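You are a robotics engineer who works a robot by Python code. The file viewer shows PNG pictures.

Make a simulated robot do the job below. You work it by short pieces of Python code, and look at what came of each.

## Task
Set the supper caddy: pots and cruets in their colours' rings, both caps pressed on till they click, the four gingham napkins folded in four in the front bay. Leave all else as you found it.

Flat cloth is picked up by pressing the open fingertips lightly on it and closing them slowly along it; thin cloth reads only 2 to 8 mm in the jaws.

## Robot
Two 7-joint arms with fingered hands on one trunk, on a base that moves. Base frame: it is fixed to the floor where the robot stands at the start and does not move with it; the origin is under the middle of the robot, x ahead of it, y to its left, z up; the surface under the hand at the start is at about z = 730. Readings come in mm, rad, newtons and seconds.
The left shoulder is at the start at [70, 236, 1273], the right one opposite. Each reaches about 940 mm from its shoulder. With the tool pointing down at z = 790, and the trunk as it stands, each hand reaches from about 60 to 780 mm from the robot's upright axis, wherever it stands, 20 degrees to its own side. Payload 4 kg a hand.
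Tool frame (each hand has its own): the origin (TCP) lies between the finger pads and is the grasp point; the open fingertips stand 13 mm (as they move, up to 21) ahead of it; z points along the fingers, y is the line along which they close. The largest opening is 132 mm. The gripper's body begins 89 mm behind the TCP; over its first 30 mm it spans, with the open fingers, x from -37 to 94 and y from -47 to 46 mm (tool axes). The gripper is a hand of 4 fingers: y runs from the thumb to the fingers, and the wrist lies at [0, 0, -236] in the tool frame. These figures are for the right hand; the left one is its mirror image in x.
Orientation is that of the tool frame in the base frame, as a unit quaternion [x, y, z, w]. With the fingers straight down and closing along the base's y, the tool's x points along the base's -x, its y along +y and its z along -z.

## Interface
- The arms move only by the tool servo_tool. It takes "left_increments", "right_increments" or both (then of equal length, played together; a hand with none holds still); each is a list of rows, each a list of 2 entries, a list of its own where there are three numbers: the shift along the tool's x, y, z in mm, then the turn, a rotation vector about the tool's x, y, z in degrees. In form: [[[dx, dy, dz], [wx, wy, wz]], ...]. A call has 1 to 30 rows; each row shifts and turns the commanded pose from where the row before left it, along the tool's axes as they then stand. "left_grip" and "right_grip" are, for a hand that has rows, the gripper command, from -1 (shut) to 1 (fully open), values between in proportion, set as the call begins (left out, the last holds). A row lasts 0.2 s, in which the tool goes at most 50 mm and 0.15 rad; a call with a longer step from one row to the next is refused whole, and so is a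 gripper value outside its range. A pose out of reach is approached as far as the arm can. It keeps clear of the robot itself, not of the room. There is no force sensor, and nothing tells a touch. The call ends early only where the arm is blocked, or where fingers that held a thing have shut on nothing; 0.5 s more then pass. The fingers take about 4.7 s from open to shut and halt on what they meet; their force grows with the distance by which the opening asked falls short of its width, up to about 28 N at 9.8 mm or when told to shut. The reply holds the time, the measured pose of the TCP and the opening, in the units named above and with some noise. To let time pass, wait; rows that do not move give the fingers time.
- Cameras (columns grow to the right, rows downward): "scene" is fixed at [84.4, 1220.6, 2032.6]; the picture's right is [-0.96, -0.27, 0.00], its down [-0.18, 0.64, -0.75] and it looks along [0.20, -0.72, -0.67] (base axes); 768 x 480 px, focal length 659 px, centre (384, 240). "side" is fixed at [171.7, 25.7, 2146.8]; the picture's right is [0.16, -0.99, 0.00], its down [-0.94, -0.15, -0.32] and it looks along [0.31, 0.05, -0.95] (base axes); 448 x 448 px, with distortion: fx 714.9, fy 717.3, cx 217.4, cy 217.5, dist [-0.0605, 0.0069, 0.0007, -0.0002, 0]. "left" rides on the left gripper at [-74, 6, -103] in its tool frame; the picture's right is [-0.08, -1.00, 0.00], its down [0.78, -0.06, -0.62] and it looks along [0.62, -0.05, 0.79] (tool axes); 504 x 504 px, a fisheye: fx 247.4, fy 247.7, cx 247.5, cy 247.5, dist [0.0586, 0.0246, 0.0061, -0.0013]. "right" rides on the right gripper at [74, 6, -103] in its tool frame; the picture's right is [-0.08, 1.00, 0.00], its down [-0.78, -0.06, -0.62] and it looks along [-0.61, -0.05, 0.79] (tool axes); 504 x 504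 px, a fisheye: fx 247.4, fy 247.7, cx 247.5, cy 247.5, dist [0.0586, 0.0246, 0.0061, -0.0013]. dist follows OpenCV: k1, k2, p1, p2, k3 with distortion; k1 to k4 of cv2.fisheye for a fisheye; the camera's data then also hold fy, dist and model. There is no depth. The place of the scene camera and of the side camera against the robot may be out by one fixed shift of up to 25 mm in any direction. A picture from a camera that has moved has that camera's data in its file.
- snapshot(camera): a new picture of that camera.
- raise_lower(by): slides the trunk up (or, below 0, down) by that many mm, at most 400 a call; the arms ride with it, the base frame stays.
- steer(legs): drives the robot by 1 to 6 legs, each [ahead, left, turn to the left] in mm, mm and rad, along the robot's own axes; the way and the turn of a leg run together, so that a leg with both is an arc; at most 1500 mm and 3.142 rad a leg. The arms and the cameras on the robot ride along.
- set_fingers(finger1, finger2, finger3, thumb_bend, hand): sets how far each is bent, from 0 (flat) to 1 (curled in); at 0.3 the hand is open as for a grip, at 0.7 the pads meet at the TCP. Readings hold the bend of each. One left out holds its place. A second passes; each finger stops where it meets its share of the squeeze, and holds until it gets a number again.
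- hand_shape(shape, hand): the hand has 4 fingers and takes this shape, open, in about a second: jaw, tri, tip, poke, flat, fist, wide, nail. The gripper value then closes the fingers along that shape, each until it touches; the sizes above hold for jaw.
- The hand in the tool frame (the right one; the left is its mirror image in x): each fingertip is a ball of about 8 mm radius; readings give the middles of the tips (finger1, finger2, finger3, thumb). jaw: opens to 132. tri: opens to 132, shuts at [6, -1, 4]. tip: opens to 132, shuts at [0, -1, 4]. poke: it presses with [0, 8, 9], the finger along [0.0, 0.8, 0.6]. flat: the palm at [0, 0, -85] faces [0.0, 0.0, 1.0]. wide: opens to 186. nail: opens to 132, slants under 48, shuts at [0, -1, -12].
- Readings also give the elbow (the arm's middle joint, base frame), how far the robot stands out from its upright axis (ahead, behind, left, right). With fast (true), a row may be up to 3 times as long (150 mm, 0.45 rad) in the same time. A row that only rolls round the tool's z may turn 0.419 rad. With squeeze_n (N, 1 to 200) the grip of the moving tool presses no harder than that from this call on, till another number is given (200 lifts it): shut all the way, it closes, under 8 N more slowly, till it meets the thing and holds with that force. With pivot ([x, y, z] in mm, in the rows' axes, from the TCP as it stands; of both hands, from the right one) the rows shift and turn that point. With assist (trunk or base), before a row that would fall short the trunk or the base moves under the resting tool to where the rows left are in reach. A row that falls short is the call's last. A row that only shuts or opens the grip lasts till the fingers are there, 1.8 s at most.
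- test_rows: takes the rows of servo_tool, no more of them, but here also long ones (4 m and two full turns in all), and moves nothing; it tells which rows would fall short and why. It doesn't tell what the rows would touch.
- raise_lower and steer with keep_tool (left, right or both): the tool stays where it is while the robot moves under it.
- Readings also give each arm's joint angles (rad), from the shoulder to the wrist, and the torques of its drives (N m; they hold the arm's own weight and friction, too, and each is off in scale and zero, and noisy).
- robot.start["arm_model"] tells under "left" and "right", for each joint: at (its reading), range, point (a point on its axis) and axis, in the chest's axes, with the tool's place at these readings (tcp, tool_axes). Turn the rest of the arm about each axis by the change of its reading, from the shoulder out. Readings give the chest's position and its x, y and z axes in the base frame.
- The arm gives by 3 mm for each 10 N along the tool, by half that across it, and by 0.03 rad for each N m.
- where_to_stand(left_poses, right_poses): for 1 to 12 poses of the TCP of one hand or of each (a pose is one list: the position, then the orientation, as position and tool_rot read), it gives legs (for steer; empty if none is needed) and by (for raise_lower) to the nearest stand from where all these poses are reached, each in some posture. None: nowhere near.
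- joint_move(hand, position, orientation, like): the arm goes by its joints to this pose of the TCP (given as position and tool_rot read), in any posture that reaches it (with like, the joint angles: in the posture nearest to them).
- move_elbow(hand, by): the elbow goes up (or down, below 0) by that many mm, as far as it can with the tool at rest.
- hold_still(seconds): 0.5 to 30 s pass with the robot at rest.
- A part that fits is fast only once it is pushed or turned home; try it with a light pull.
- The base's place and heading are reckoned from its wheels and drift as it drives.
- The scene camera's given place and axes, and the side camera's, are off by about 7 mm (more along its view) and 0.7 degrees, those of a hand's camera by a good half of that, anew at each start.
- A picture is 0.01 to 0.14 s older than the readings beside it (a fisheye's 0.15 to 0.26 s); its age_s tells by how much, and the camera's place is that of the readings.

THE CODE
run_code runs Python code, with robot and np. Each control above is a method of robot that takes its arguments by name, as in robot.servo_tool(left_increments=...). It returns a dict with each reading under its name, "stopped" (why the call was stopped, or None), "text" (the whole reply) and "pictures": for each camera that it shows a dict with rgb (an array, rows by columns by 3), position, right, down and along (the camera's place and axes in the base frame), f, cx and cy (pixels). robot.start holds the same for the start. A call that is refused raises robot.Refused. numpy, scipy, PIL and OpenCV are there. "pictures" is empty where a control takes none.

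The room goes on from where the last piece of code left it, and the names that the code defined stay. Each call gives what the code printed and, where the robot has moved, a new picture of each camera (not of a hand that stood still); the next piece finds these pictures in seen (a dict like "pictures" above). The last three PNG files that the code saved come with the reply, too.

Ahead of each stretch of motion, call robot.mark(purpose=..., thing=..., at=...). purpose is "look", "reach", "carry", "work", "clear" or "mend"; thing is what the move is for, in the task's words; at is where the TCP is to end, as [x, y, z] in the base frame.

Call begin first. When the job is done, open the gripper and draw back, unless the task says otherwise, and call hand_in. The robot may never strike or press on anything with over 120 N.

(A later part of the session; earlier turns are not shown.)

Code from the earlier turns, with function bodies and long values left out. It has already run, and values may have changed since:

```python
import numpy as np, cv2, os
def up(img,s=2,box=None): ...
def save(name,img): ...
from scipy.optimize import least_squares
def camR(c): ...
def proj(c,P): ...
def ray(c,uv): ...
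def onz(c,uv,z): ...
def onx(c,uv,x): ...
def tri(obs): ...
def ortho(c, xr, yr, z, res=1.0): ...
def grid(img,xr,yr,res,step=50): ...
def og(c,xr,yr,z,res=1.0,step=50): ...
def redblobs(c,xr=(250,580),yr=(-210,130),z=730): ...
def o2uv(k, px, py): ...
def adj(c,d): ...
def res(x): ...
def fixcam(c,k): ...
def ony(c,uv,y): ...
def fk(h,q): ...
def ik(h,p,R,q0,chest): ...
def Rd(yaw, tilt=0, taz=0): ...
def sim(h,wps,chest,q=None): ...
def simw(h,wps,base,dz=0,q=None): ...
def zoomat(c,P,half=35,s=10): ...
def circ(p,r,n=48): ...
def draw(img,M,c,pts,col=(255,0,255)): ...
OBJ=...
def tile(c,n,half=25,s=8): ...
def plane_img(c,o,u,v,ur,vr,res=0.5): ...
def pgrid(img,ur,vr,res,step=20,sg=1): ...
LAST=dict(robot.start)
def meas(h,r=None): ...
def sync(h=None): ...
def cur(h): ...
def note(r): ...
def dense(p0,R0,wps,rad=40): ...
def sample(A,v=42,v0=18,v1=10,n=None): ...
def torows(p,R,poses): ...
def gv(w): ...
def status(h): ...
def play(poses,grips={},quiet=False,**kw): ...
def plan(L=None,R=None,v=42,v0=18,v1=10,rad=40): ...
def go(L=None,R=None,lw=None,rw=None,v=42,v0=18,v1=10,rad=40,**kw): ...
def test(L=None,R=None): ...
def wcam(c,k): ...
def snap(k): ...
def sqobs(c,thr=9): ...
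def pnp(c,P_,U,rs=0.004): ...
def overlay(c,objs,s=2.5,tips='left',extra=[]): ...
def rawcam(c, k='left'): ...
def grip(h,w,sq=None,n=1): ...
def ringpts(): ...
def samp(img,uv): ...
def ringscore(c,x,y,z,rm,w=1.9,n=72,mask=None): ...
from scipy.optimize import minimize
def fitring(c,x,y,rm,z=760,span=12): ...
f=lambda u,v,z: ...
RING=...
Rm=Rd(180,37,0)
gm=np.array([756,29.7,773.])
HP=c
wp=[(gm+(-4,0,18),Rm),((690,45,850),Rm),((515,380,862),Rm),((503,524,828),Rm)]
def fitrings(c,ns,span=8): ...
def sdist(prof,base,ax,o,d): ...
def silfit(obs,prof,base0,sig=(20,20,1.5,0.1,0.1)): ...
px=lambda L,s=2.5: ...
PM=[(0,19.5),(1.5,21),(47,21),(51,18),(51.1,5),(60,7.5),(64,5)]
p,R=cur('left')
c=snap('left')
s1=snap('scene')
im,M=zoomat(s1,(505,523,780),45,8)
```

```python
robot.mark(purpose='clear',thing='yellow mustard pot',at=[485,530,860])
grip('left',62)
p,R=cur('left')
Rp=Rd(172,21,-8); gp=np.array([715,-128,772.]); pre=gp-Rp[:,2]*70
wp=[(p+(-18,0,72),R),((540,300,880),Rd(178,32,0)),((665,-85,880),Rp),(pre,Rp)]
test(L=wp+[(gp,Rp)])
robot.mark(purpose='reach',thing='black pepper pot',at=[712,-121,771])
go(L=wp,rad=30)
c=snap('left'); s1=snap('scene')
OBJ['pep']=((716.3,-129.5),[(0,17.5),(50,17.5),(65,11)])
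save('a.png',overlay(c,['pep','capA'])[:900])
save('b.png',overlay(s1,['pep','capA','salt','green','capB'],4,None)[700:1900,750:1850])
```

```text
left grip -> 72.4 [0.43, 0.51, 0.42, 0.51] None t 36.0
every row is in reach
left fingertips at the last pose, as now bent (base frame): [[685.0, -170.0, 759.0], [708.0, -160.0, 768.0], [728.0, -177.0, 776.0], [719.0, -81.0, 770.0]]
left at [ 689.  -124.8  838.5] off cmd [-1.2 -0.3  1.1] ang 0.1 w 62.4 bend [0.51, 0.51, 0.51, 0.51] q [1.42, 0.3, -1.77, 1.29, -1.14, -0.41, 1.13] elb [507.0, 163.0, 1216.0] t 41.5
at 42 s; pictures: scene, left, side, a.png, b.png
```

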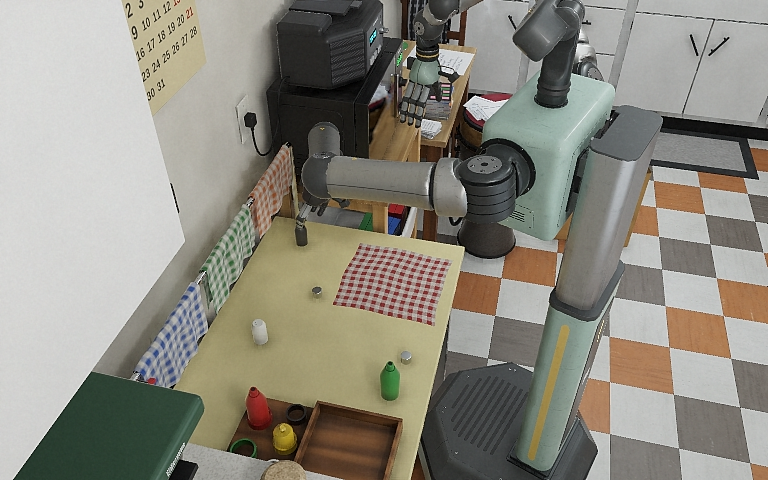

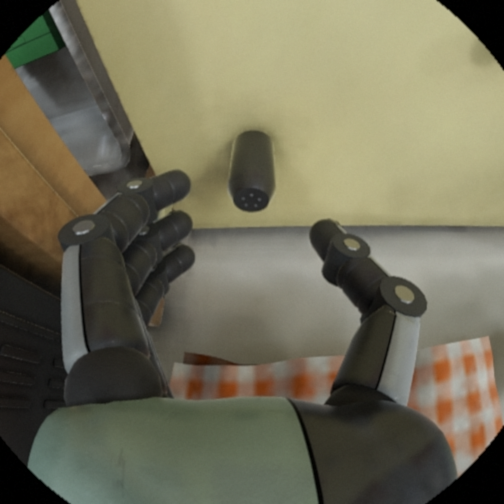

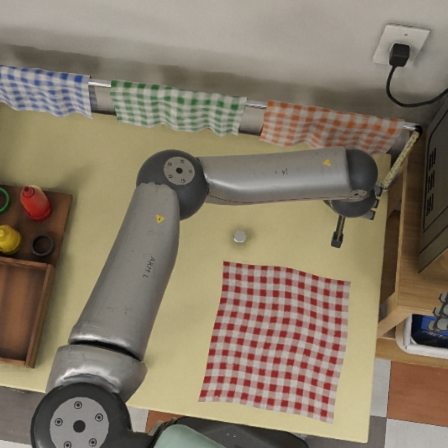

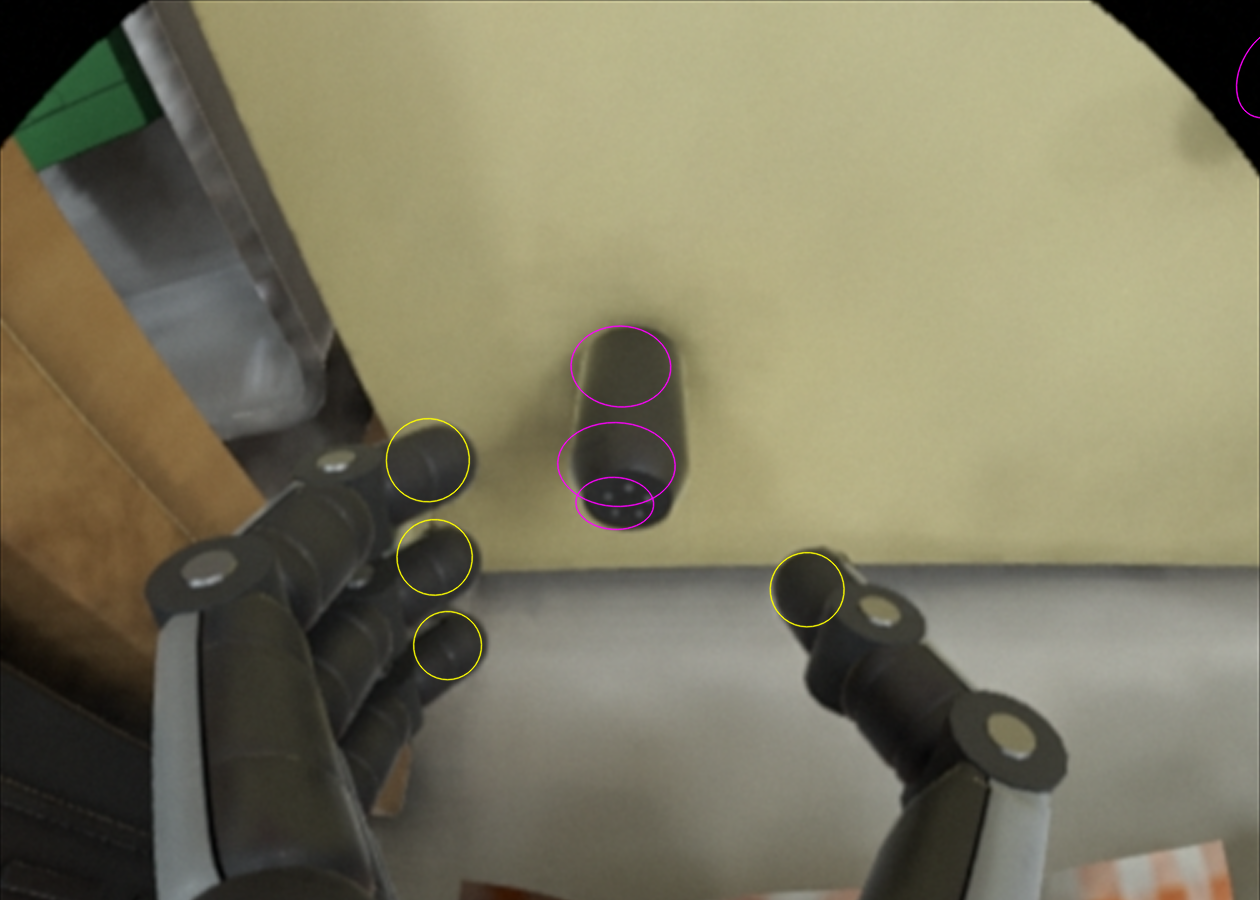

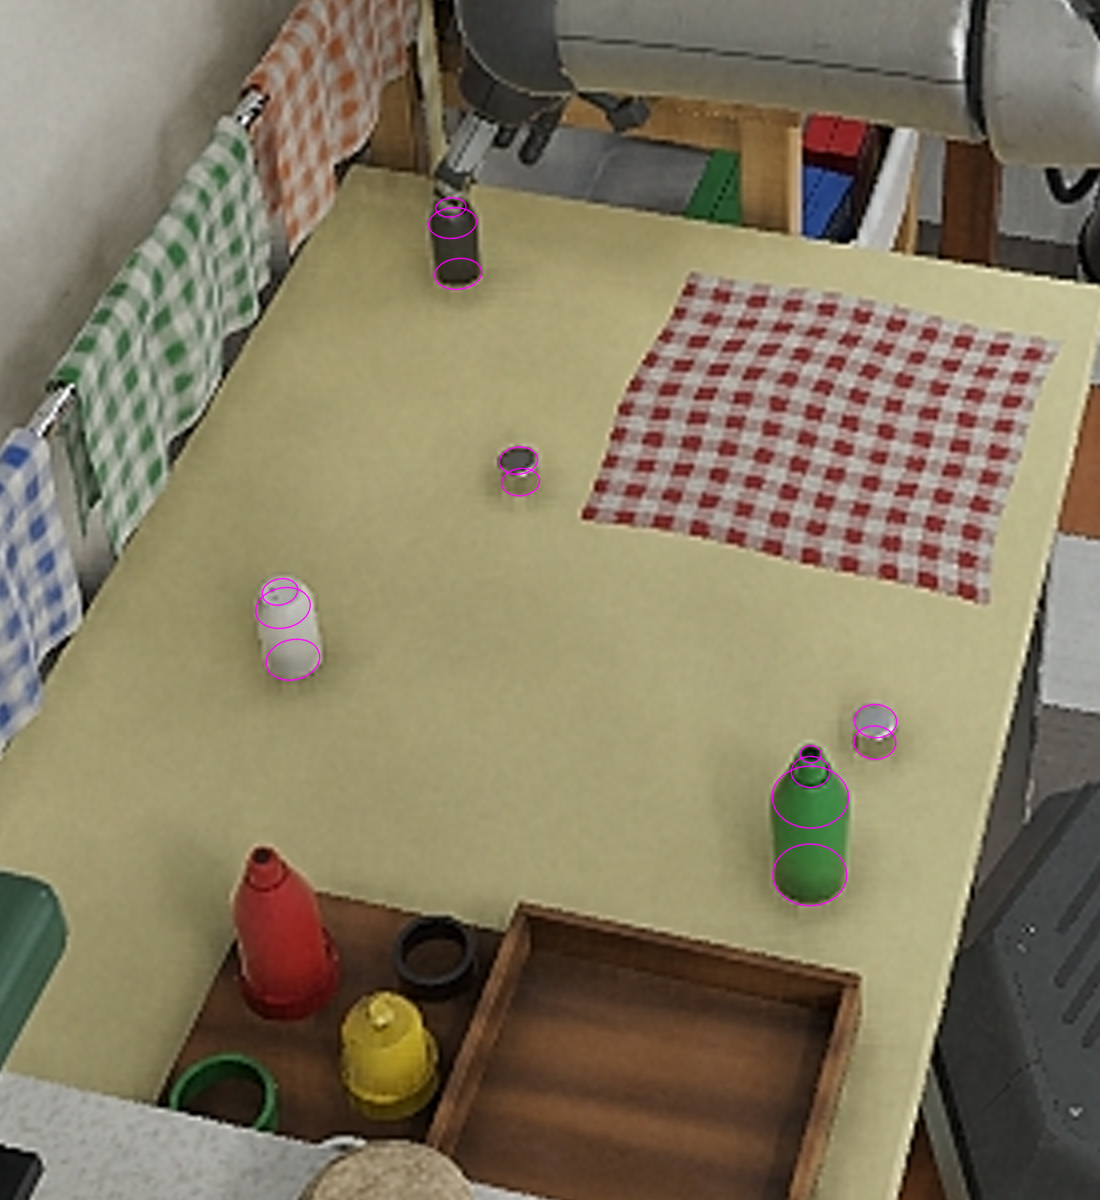

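```python
gp=np.array([715.3,-126.3,772.])
go(L=[(gp,Rp)],v=25,v1=8)
r=note(robot.set_fingers(finger2=0.7,thumb_bend=0.7,hand='left')); print(r['left_bend'],r['left_fingertips'],r['left_gripper_width'],r['clock'])
HP=snap('left'); save('b.png',overlay(HP,['pep'])[250:950,300:1000])
assert r['left_bend'][1]<0.68 or r['left_bend'][3]<0.68
Rb=Rd(168,21,-12)
wp=[(gp+(-8,0,45),Rp),((650,-40,860),Rp),((515,330,862),Rb),((508.5,451,826),Rb)]
robot.mark(purpose='carry',thing='black pepper pot',at=[506,458,787])
go(L=wp,v=38)
c=snap('left'); print(LAST['left_fingertips'])
save('a.png',overlay(c,[],extra=ringpts())[:900])
print('ring offset as seen',fitrings(c,['black','white']))
```

```text
left at [ 714.2 -126.   773. ] off cmd [-1.1  0.3  1. ] ang 0.1 w 62.4 bend [0.51, 0.51, 0.51, 0.51] q [1.33, 0.22, -1.85, 1.04, -0.97, -0.36, 0.99] elb [496.0, 136.0, 1182.0] t 42.6
[0.51, 0.56, 0.51, 0.65] [[-23.2, 38.6, 4.6], [-0.2, 28.7, 7.6], [23.4, 38.8, 4.9], [0.4, -20.9, 4.3]] 49.6 43.9
left at [507.  450.4 827.1] off cmd [-1.5 -0.6  1.1] ang 0.3 w 47.2 bend [0.51, 0.56, 0.51, 0.67] q [1.37, 1.96, -2.0, 1.97, -0.6, -0.17, 0.0] elb [169.0, 546.0, 1281.0] t 49.1
[[-23.2, 38.6, 4.6], [-0.2, 30.1, 9.1], [23.4, 38.8, 4.9], [-0.2, -19.2, 6.4]]
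ring offset as seen [ 0.7 -2.3  1.9]
at 49 s; pictures: scene, left, side, b.png, a.png
```

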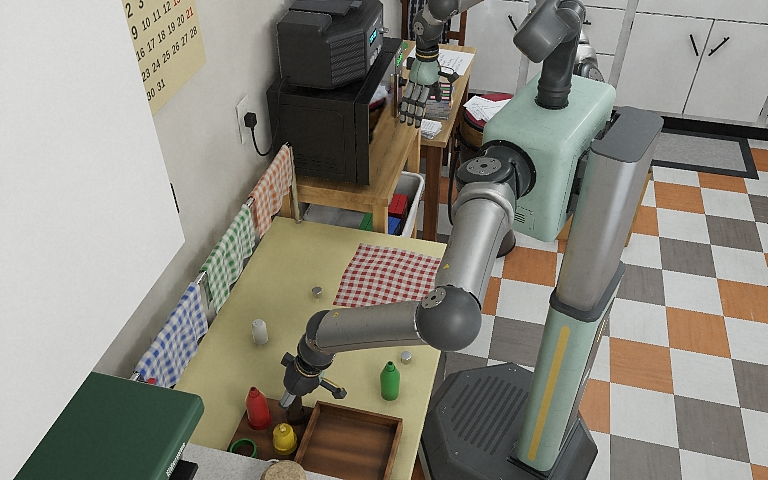

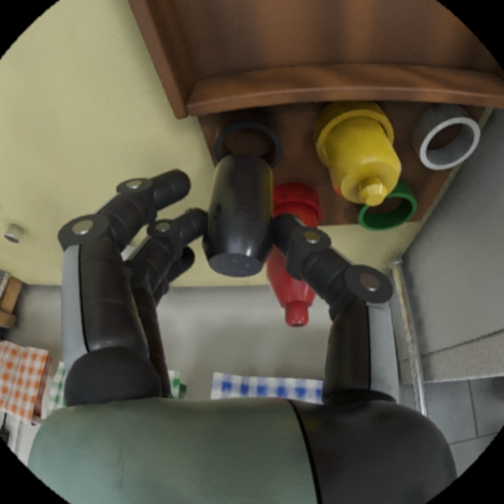

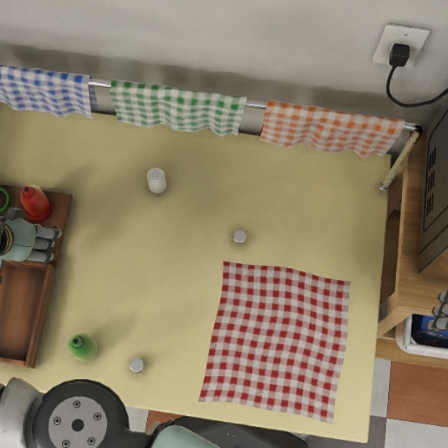

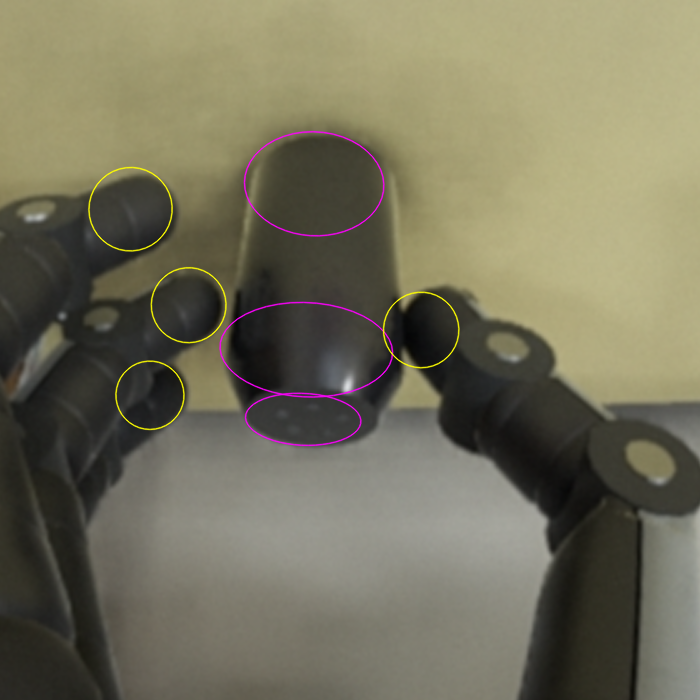

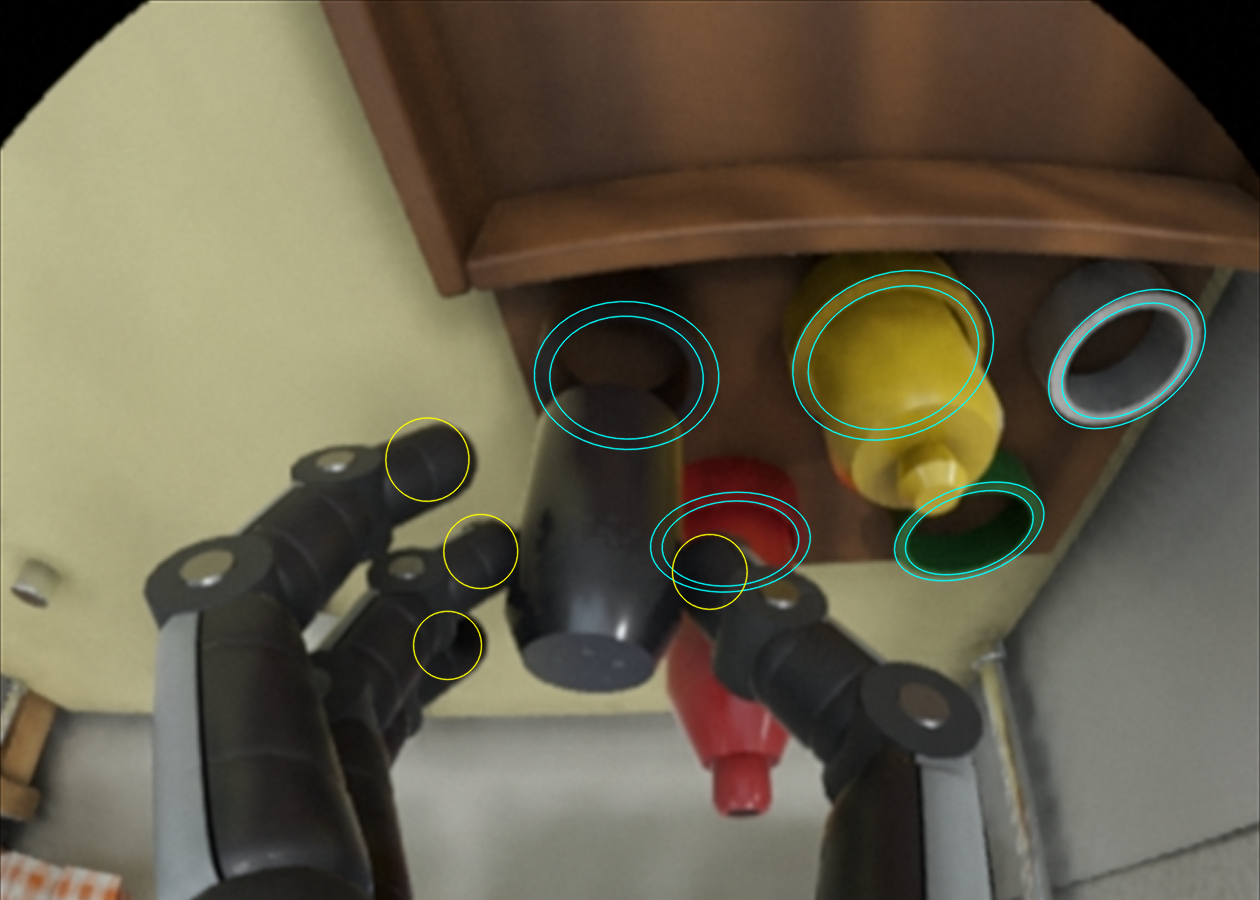

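```python
PP=[(0,16),(1.5,17.5),(50,17.5),(65,12.3)]
silfit([(HP,px([(322+300,135+250),(252+300,200+250),(232+300,330+250),(395+300,200+250),(404+300,340+250),(312+300,445+250)]))],PP,np.array([716,-126.5,727.]),(20,20,1.5,.01,.01))
b,t=silfit([(c,px([(612,383),(536,445),(508,585),(684,450),(680,600),(590,692)]))],PP,np.array([508,447,781.]))
v,_=fitring(c,508,448,22.9,761,4); print('ring',v)
im=ortho(c,(470,560),(400,500),761,0.12); save('a.png',grid((255*(im/255.)**0.6).astype(np.uint8),(470,560),(400,500),0.12,10))
```

```text
base [ 716.5 -126.9  726.6] tilt deg [-0.2 -0.2] res [-0.1 -0.1  0.3  0.   0.1 -0.1]
base [508.2 447.2 780.5] tilt deg [-0.4 -2.5] res [-0.3  0.5 -0.   0.4 -0.  -0.3]
ring [506.2 446.7  22.6]
at 49 s; pictures: a.png
```

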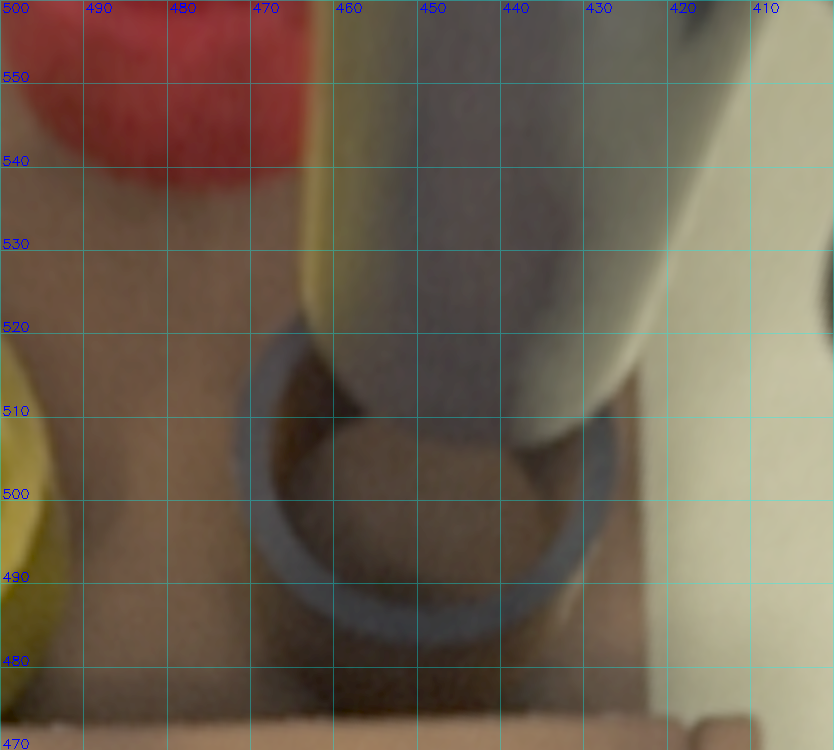

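```python
p,R=cur('left')
go(L=[(p+(-1.4,1.6,-12),R),(p+(-1.4,1.6,-37),R)],v=9,v0=7,v1=5,rad=4)
c=snap('left'); s1=snap('scene')
im,M=zoomat(s1,(507,450,780),45,8); 
save('a.png',(255*(np.hstack([im,up(c['rgb'],3,(130,90,370,330))])/255.)**0.65).astype(np.uint8))
print(LAST['left_fingertips'],LAST['left_joint torques'])
```

```text
left at [508.4 451.2 790.5] off cmd [ 1.3 -1.4  1.5] ang 0.4 w 45.2 bend [0.51, 0.58, 0.51, 0.68] q [1.35, 1.88, -2.11, 1.9, -0.46, -0.17, -0.01] elb [194.0, 545.0, 1275.0] t 50.5
[[-23.2, 38.6, 4.6], [0.3, 26.1, 7.6], [23.4, 38.8, 4.9], [0.2, -16.7, 5.5]] [-0.45, 4.42, 4.41, 0.18, -0.05, 0.16, 0.08]
at 51 s; pictures: scene, left, side, a.png
```

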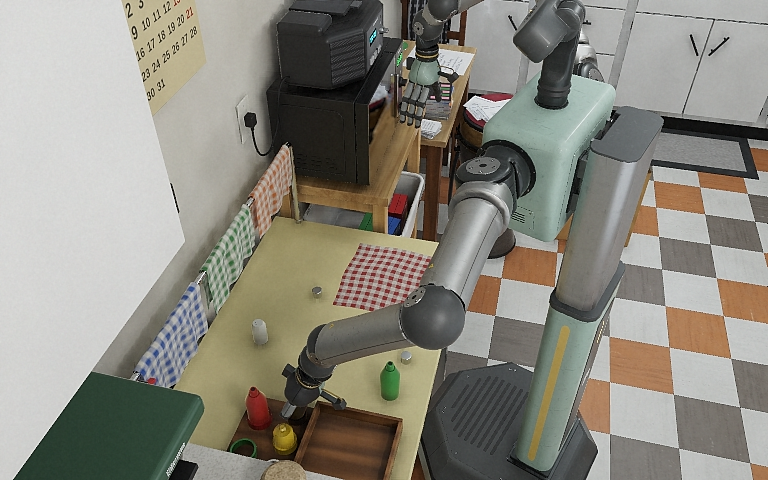

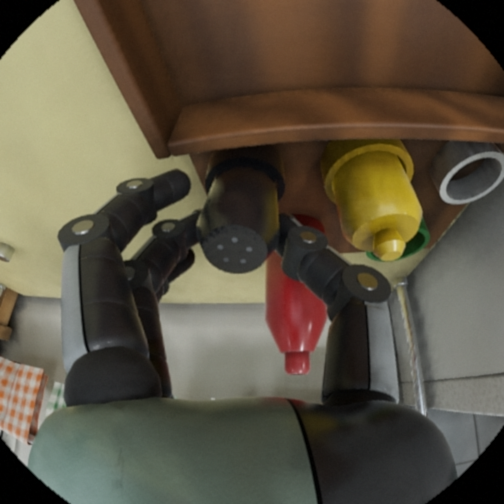

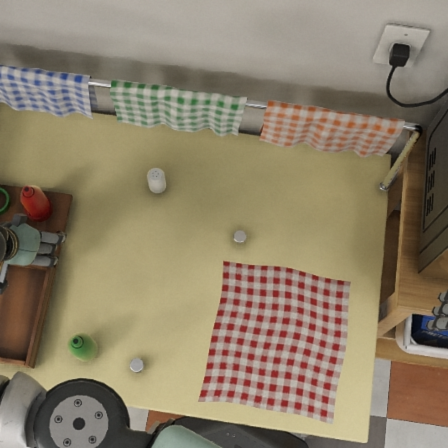

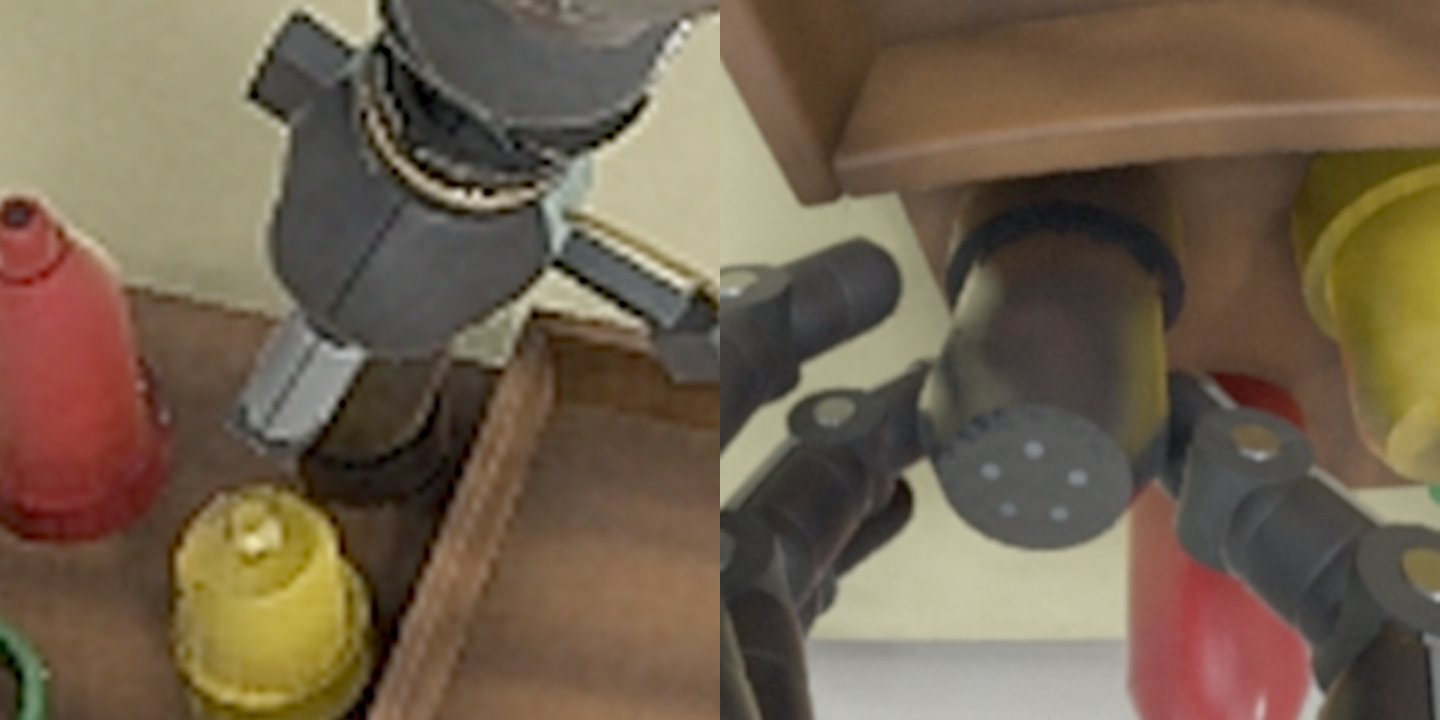

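```python
robot.mark(purpose='clear',thing='black pepper pot',at=[495,460,860])
r=note(robot.set_fingers(finger2=0.51,thumb_bend=0.53,hand='left')); print(r['left_bend'],r['left_fingertips'],r['left_gripper_width'],r['clock'])
c=snap('left'); s1=snap('scene')
OBJ['pep']=((507,449),[(20,17.5),(50,17.5),(65,12.3)],742)
save('a.png',(255*(overlay(c,['pep'])[200:900,300:1100]/255.)**0.65).astype(np.uint8))
```

```text
[0.51, 0.5, 0.51, 0.55] [[-23.2, 38.6, 4.6], [0.4, 40.3, 5.5], [23.4, 38.8, 4.9], [0.0, -36.0, 3.9]] 63.2 51.8
at 52 s; pictures: scene, left, side, a.png
```

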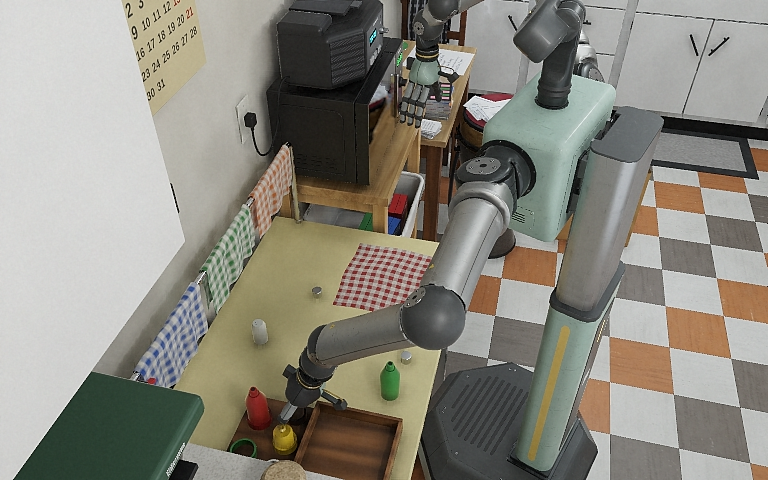

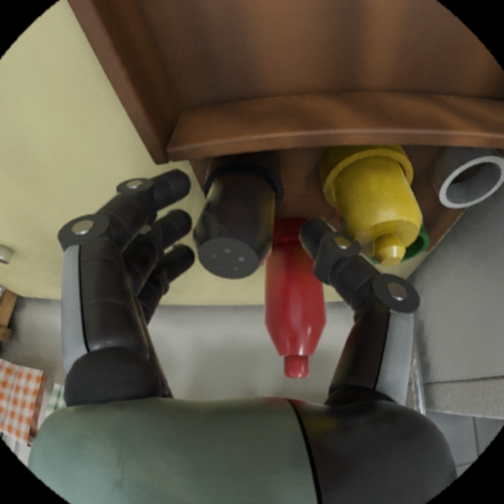

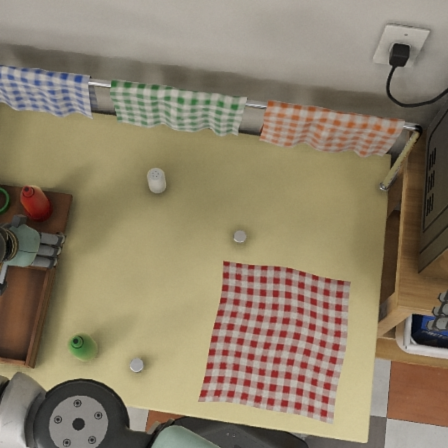

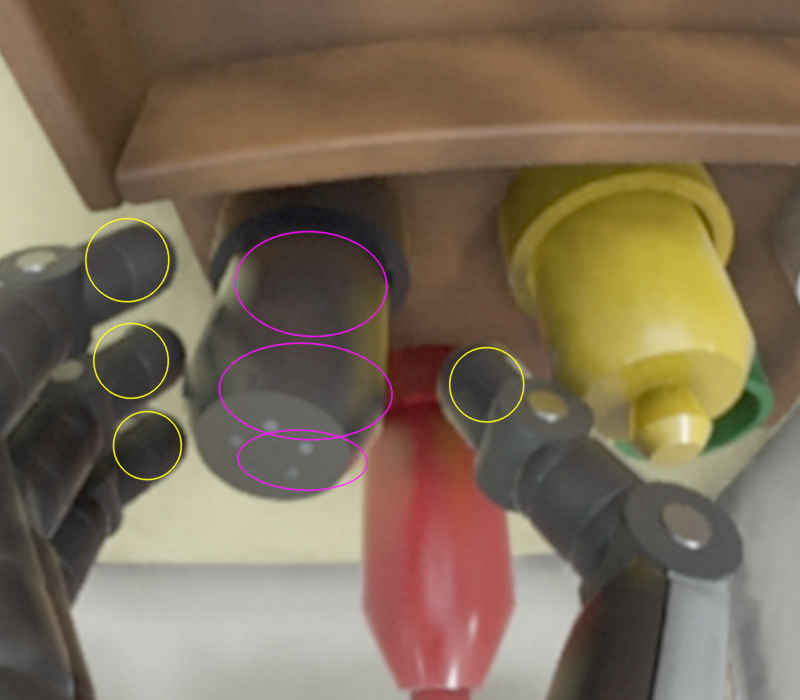

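```python
for _ in range(1): print(robot.snapshot(camera='left')['text'][:100])
imgs=[snap('left') for _ in range(4)]; c=imgs[0]; c['rgb']=np.mean([i['rgb'] for i in imgs],0).astype(np.uint8)
im=overlay(c,[],7,None)[950:2050,1200:2200]; save('a.png',(255*np.clip(im/140.,0,1)**0.8).astype(np.uint8))
s1=snap('scene'); d1=snap('side')
a,Ma=zoomat(s1,(507,450,780),30,12); b,Mb=zoomat(d1,(507,450,780),30,12)
save('b.png',(255*np.clip(np.hstack([a,b])/200.,0,1)**0.7).astype(np.uint8))
```

```text
taken
at 52 s; pictures: a.png, b.png
```

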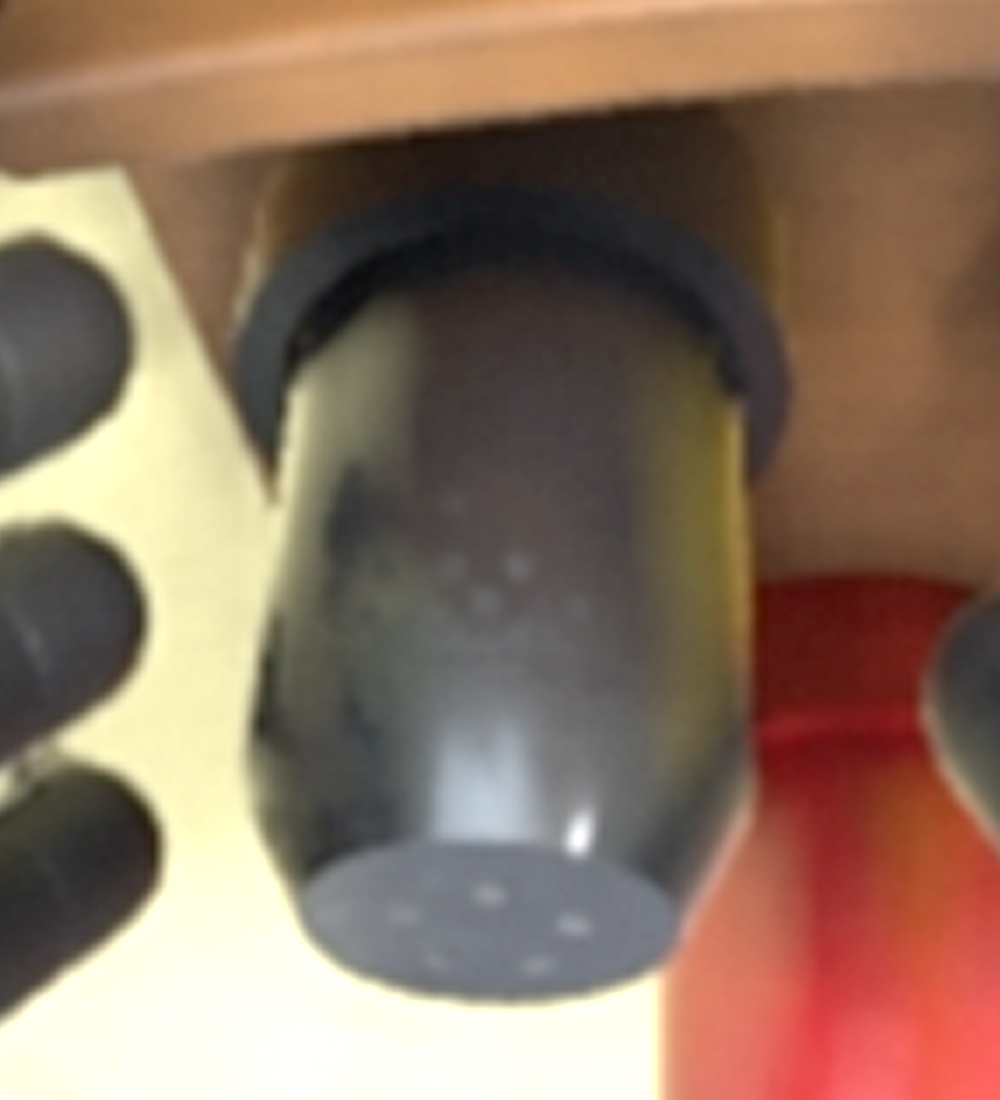

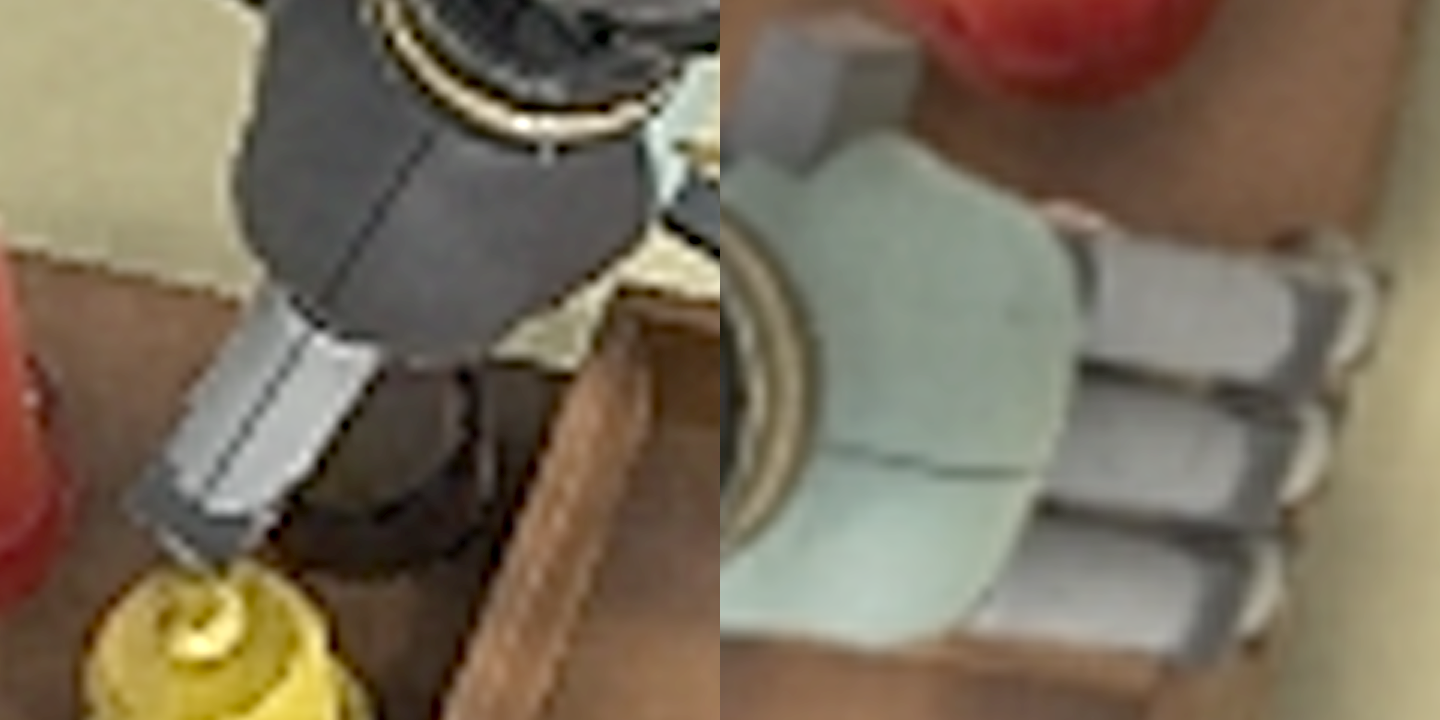

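```python
p,R=cur('left')
Rs=Rd(200,13,20); gs=np.array([685,251,773.]); pre=gs-Rs[:,2]*62
wp=[(p+(-10,0,62),R),((610,310,865),Rd(190,15,10)),(pre,Rs)]
robot.mark(purpose='reach',thing='white salt pot',at=[682,257,772])
go(L=wp,rad=25)
c=snap('left'); s1=snap('scene')
OBJ['salt']=((686,249.7),[(0,18),(50,18),(65,12.3)])
save('a.png',overlay(c,['salt'])[:900])
save('b.png',overlay(s1,['pep','capA','salt','green','capB'],4,None)[900:1900,750:1850])
```

```text
left at [671.  247.1 834.9] off cmd [-0.9  0.9  1.5] ang 0.1 w 65.2 bend [0.51, 0.51, 0.51, 0.53] q [1.43, 1.13, -1.8, 1.67, -1.14, -0.31, 1.18] elb [425.0, 429.0, 1242.0] t 55.5
at 56 s; pictures: scene, left, side, a.png, b.png
```

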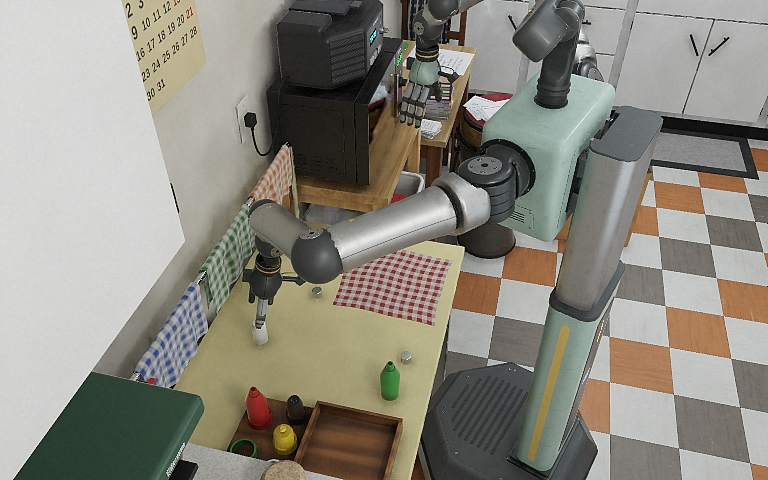

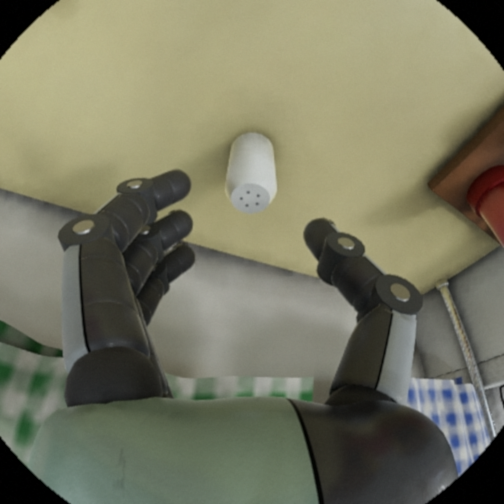

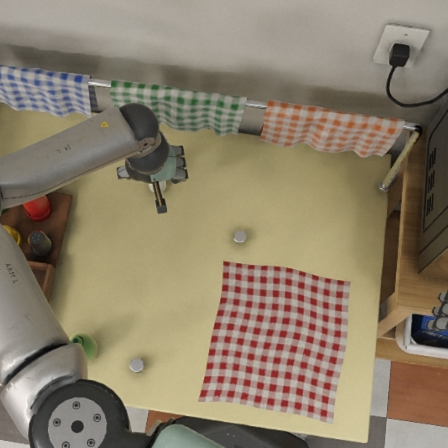

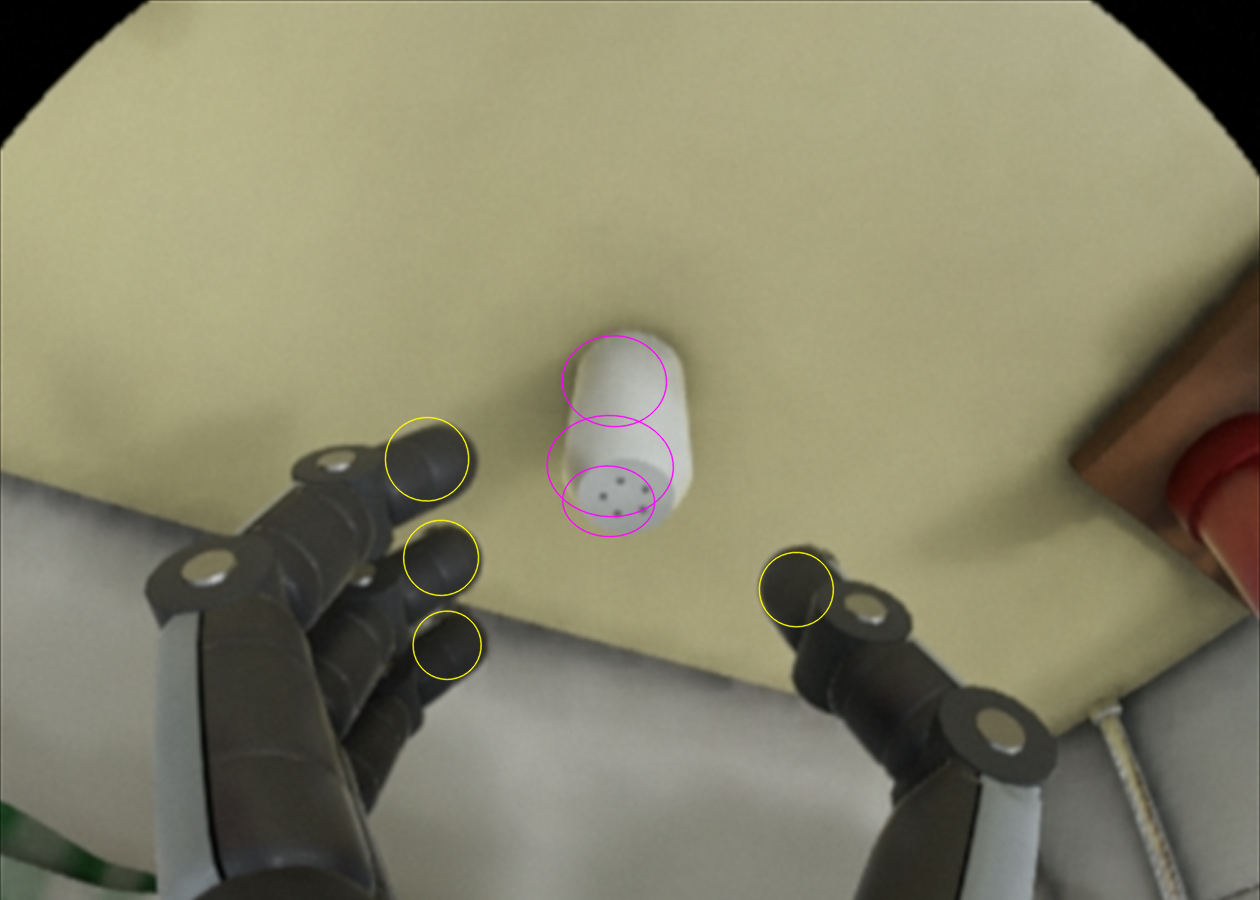

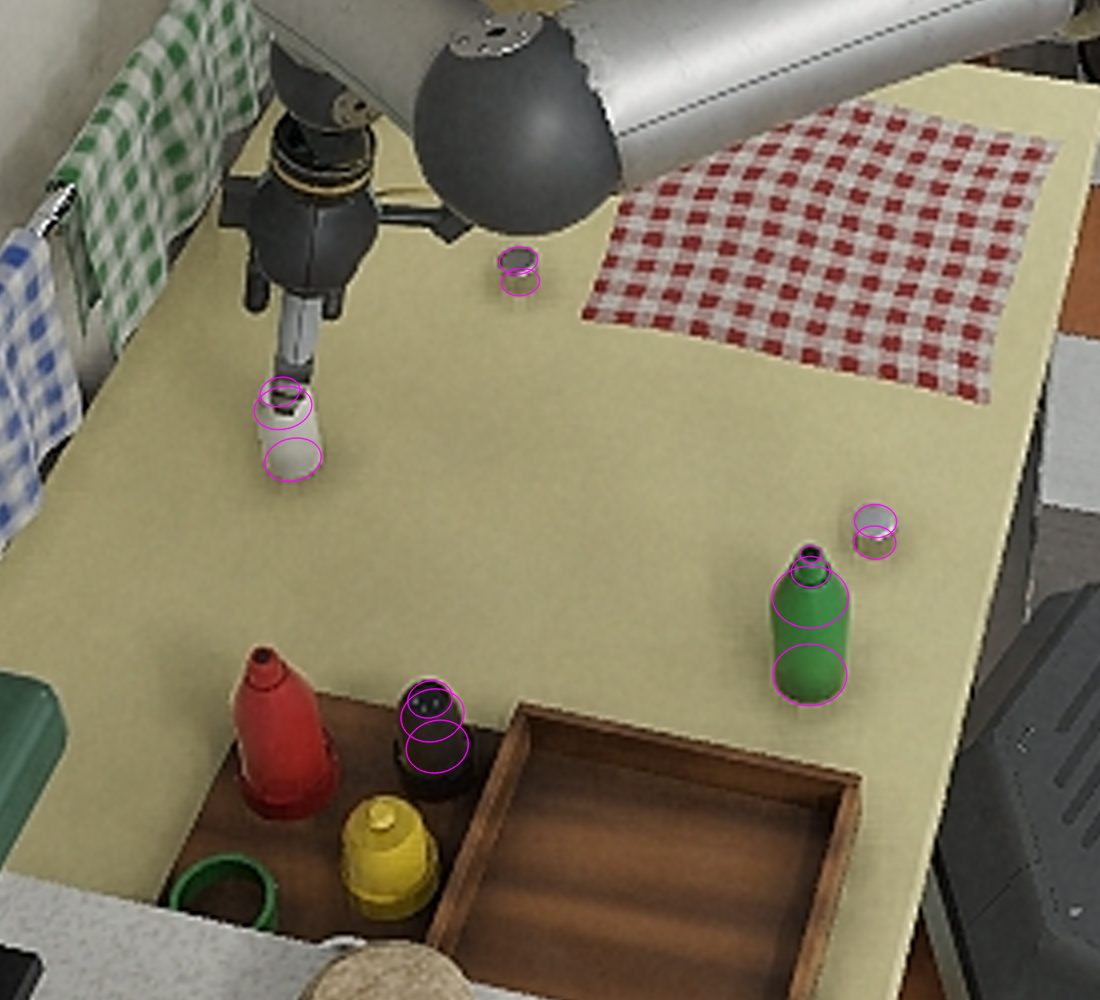

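```python
t=onz(c,px([(626,498)])[0],792); print(t)
gs=np.array([t[0],t[1],773.])-Rs[:,2]*np.array([5,5,0])+np.array([0.5,0,0])
go(L=[(gs,Rs)],v=25,v1=8)
r=note(robot.set_fingers(finger2=0.7,thumb_bend=0.7,hand='left')); print(r['left_bend'],r['left_fingertips'],r['left_gripper_width'],r['clock'])
HP=snap('left'); OBJ['salt']=((t[0],t[1]),OBJ['salt'][1]); save('b.png',overlay(HP,['salt'])[250:950,300:1000])
assert r['left_bend'][1]<0.68 or r['left_bend'][3]<0.68
Rw=Rd(268,13,88)
wp=[(gs+(-8,0,50),Rs),((510,375,885),Rd(245,13,65)),((497,570,880),Rw),((502,594,820),Rw)]
test(L=wp)
robot.mark(purpose='carry',thing='white salt pot',at=[500,601,789])
go(L=wp,v=38,rad=28)
c=snap('left'); print(LAST['left_fingertips'])
save('a.png',overlay(c,[],extra=ringpts())[:900])
```

```text
[682.6 253.4 792. ]
left at [681.3 253.1 773.7] off cmd [-0.7  0.1  0.7] ang 0.2 w 65.2 bend [0.51, 0.51, 0.51, 0.53] q [1.31, 1.06, -1.82, 1.52, -0.98, -0.31, 1.1] elb [434.0, 413.0, 1215.0] t 56.7
[0.51, 0.55, 0.51, 0.67] [[-23.2, 38.6, 4.6], [0.0, 31.8, 8.1], [23.4, 38.8, 4.9], [-0.4, -18.3, 4.8]] 46.4 58.0
every row is in reach
left fingertips at the last pose, as now bent (base frame): [[537.0, 578.0, 810.0], [529.0, 601.0, 812.0], [538.0, 623.0, 820.0], [480.0, 602.0, 815.0]]
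left at [501.2 592.9 821.3] off cmd [-0.8 -1.1  1.3] ang 0.3 w 39.6 bend [0.51, 0.51, 0.51, 0.69] q [1.36, 1.72, -1.88, 1.53, -1.07, -0.17, 1.67] elb [250.0, 536.0, 1269.0] t 62.5
[[-23.2, 38.6, 4.6], [-0.3, 37.1, 9.1], [23.4, 38.8, 4.9], [-0.1, -9.8, 3.1]]
at 63 s; pictures: scene, left, side, b.png, a.png
```

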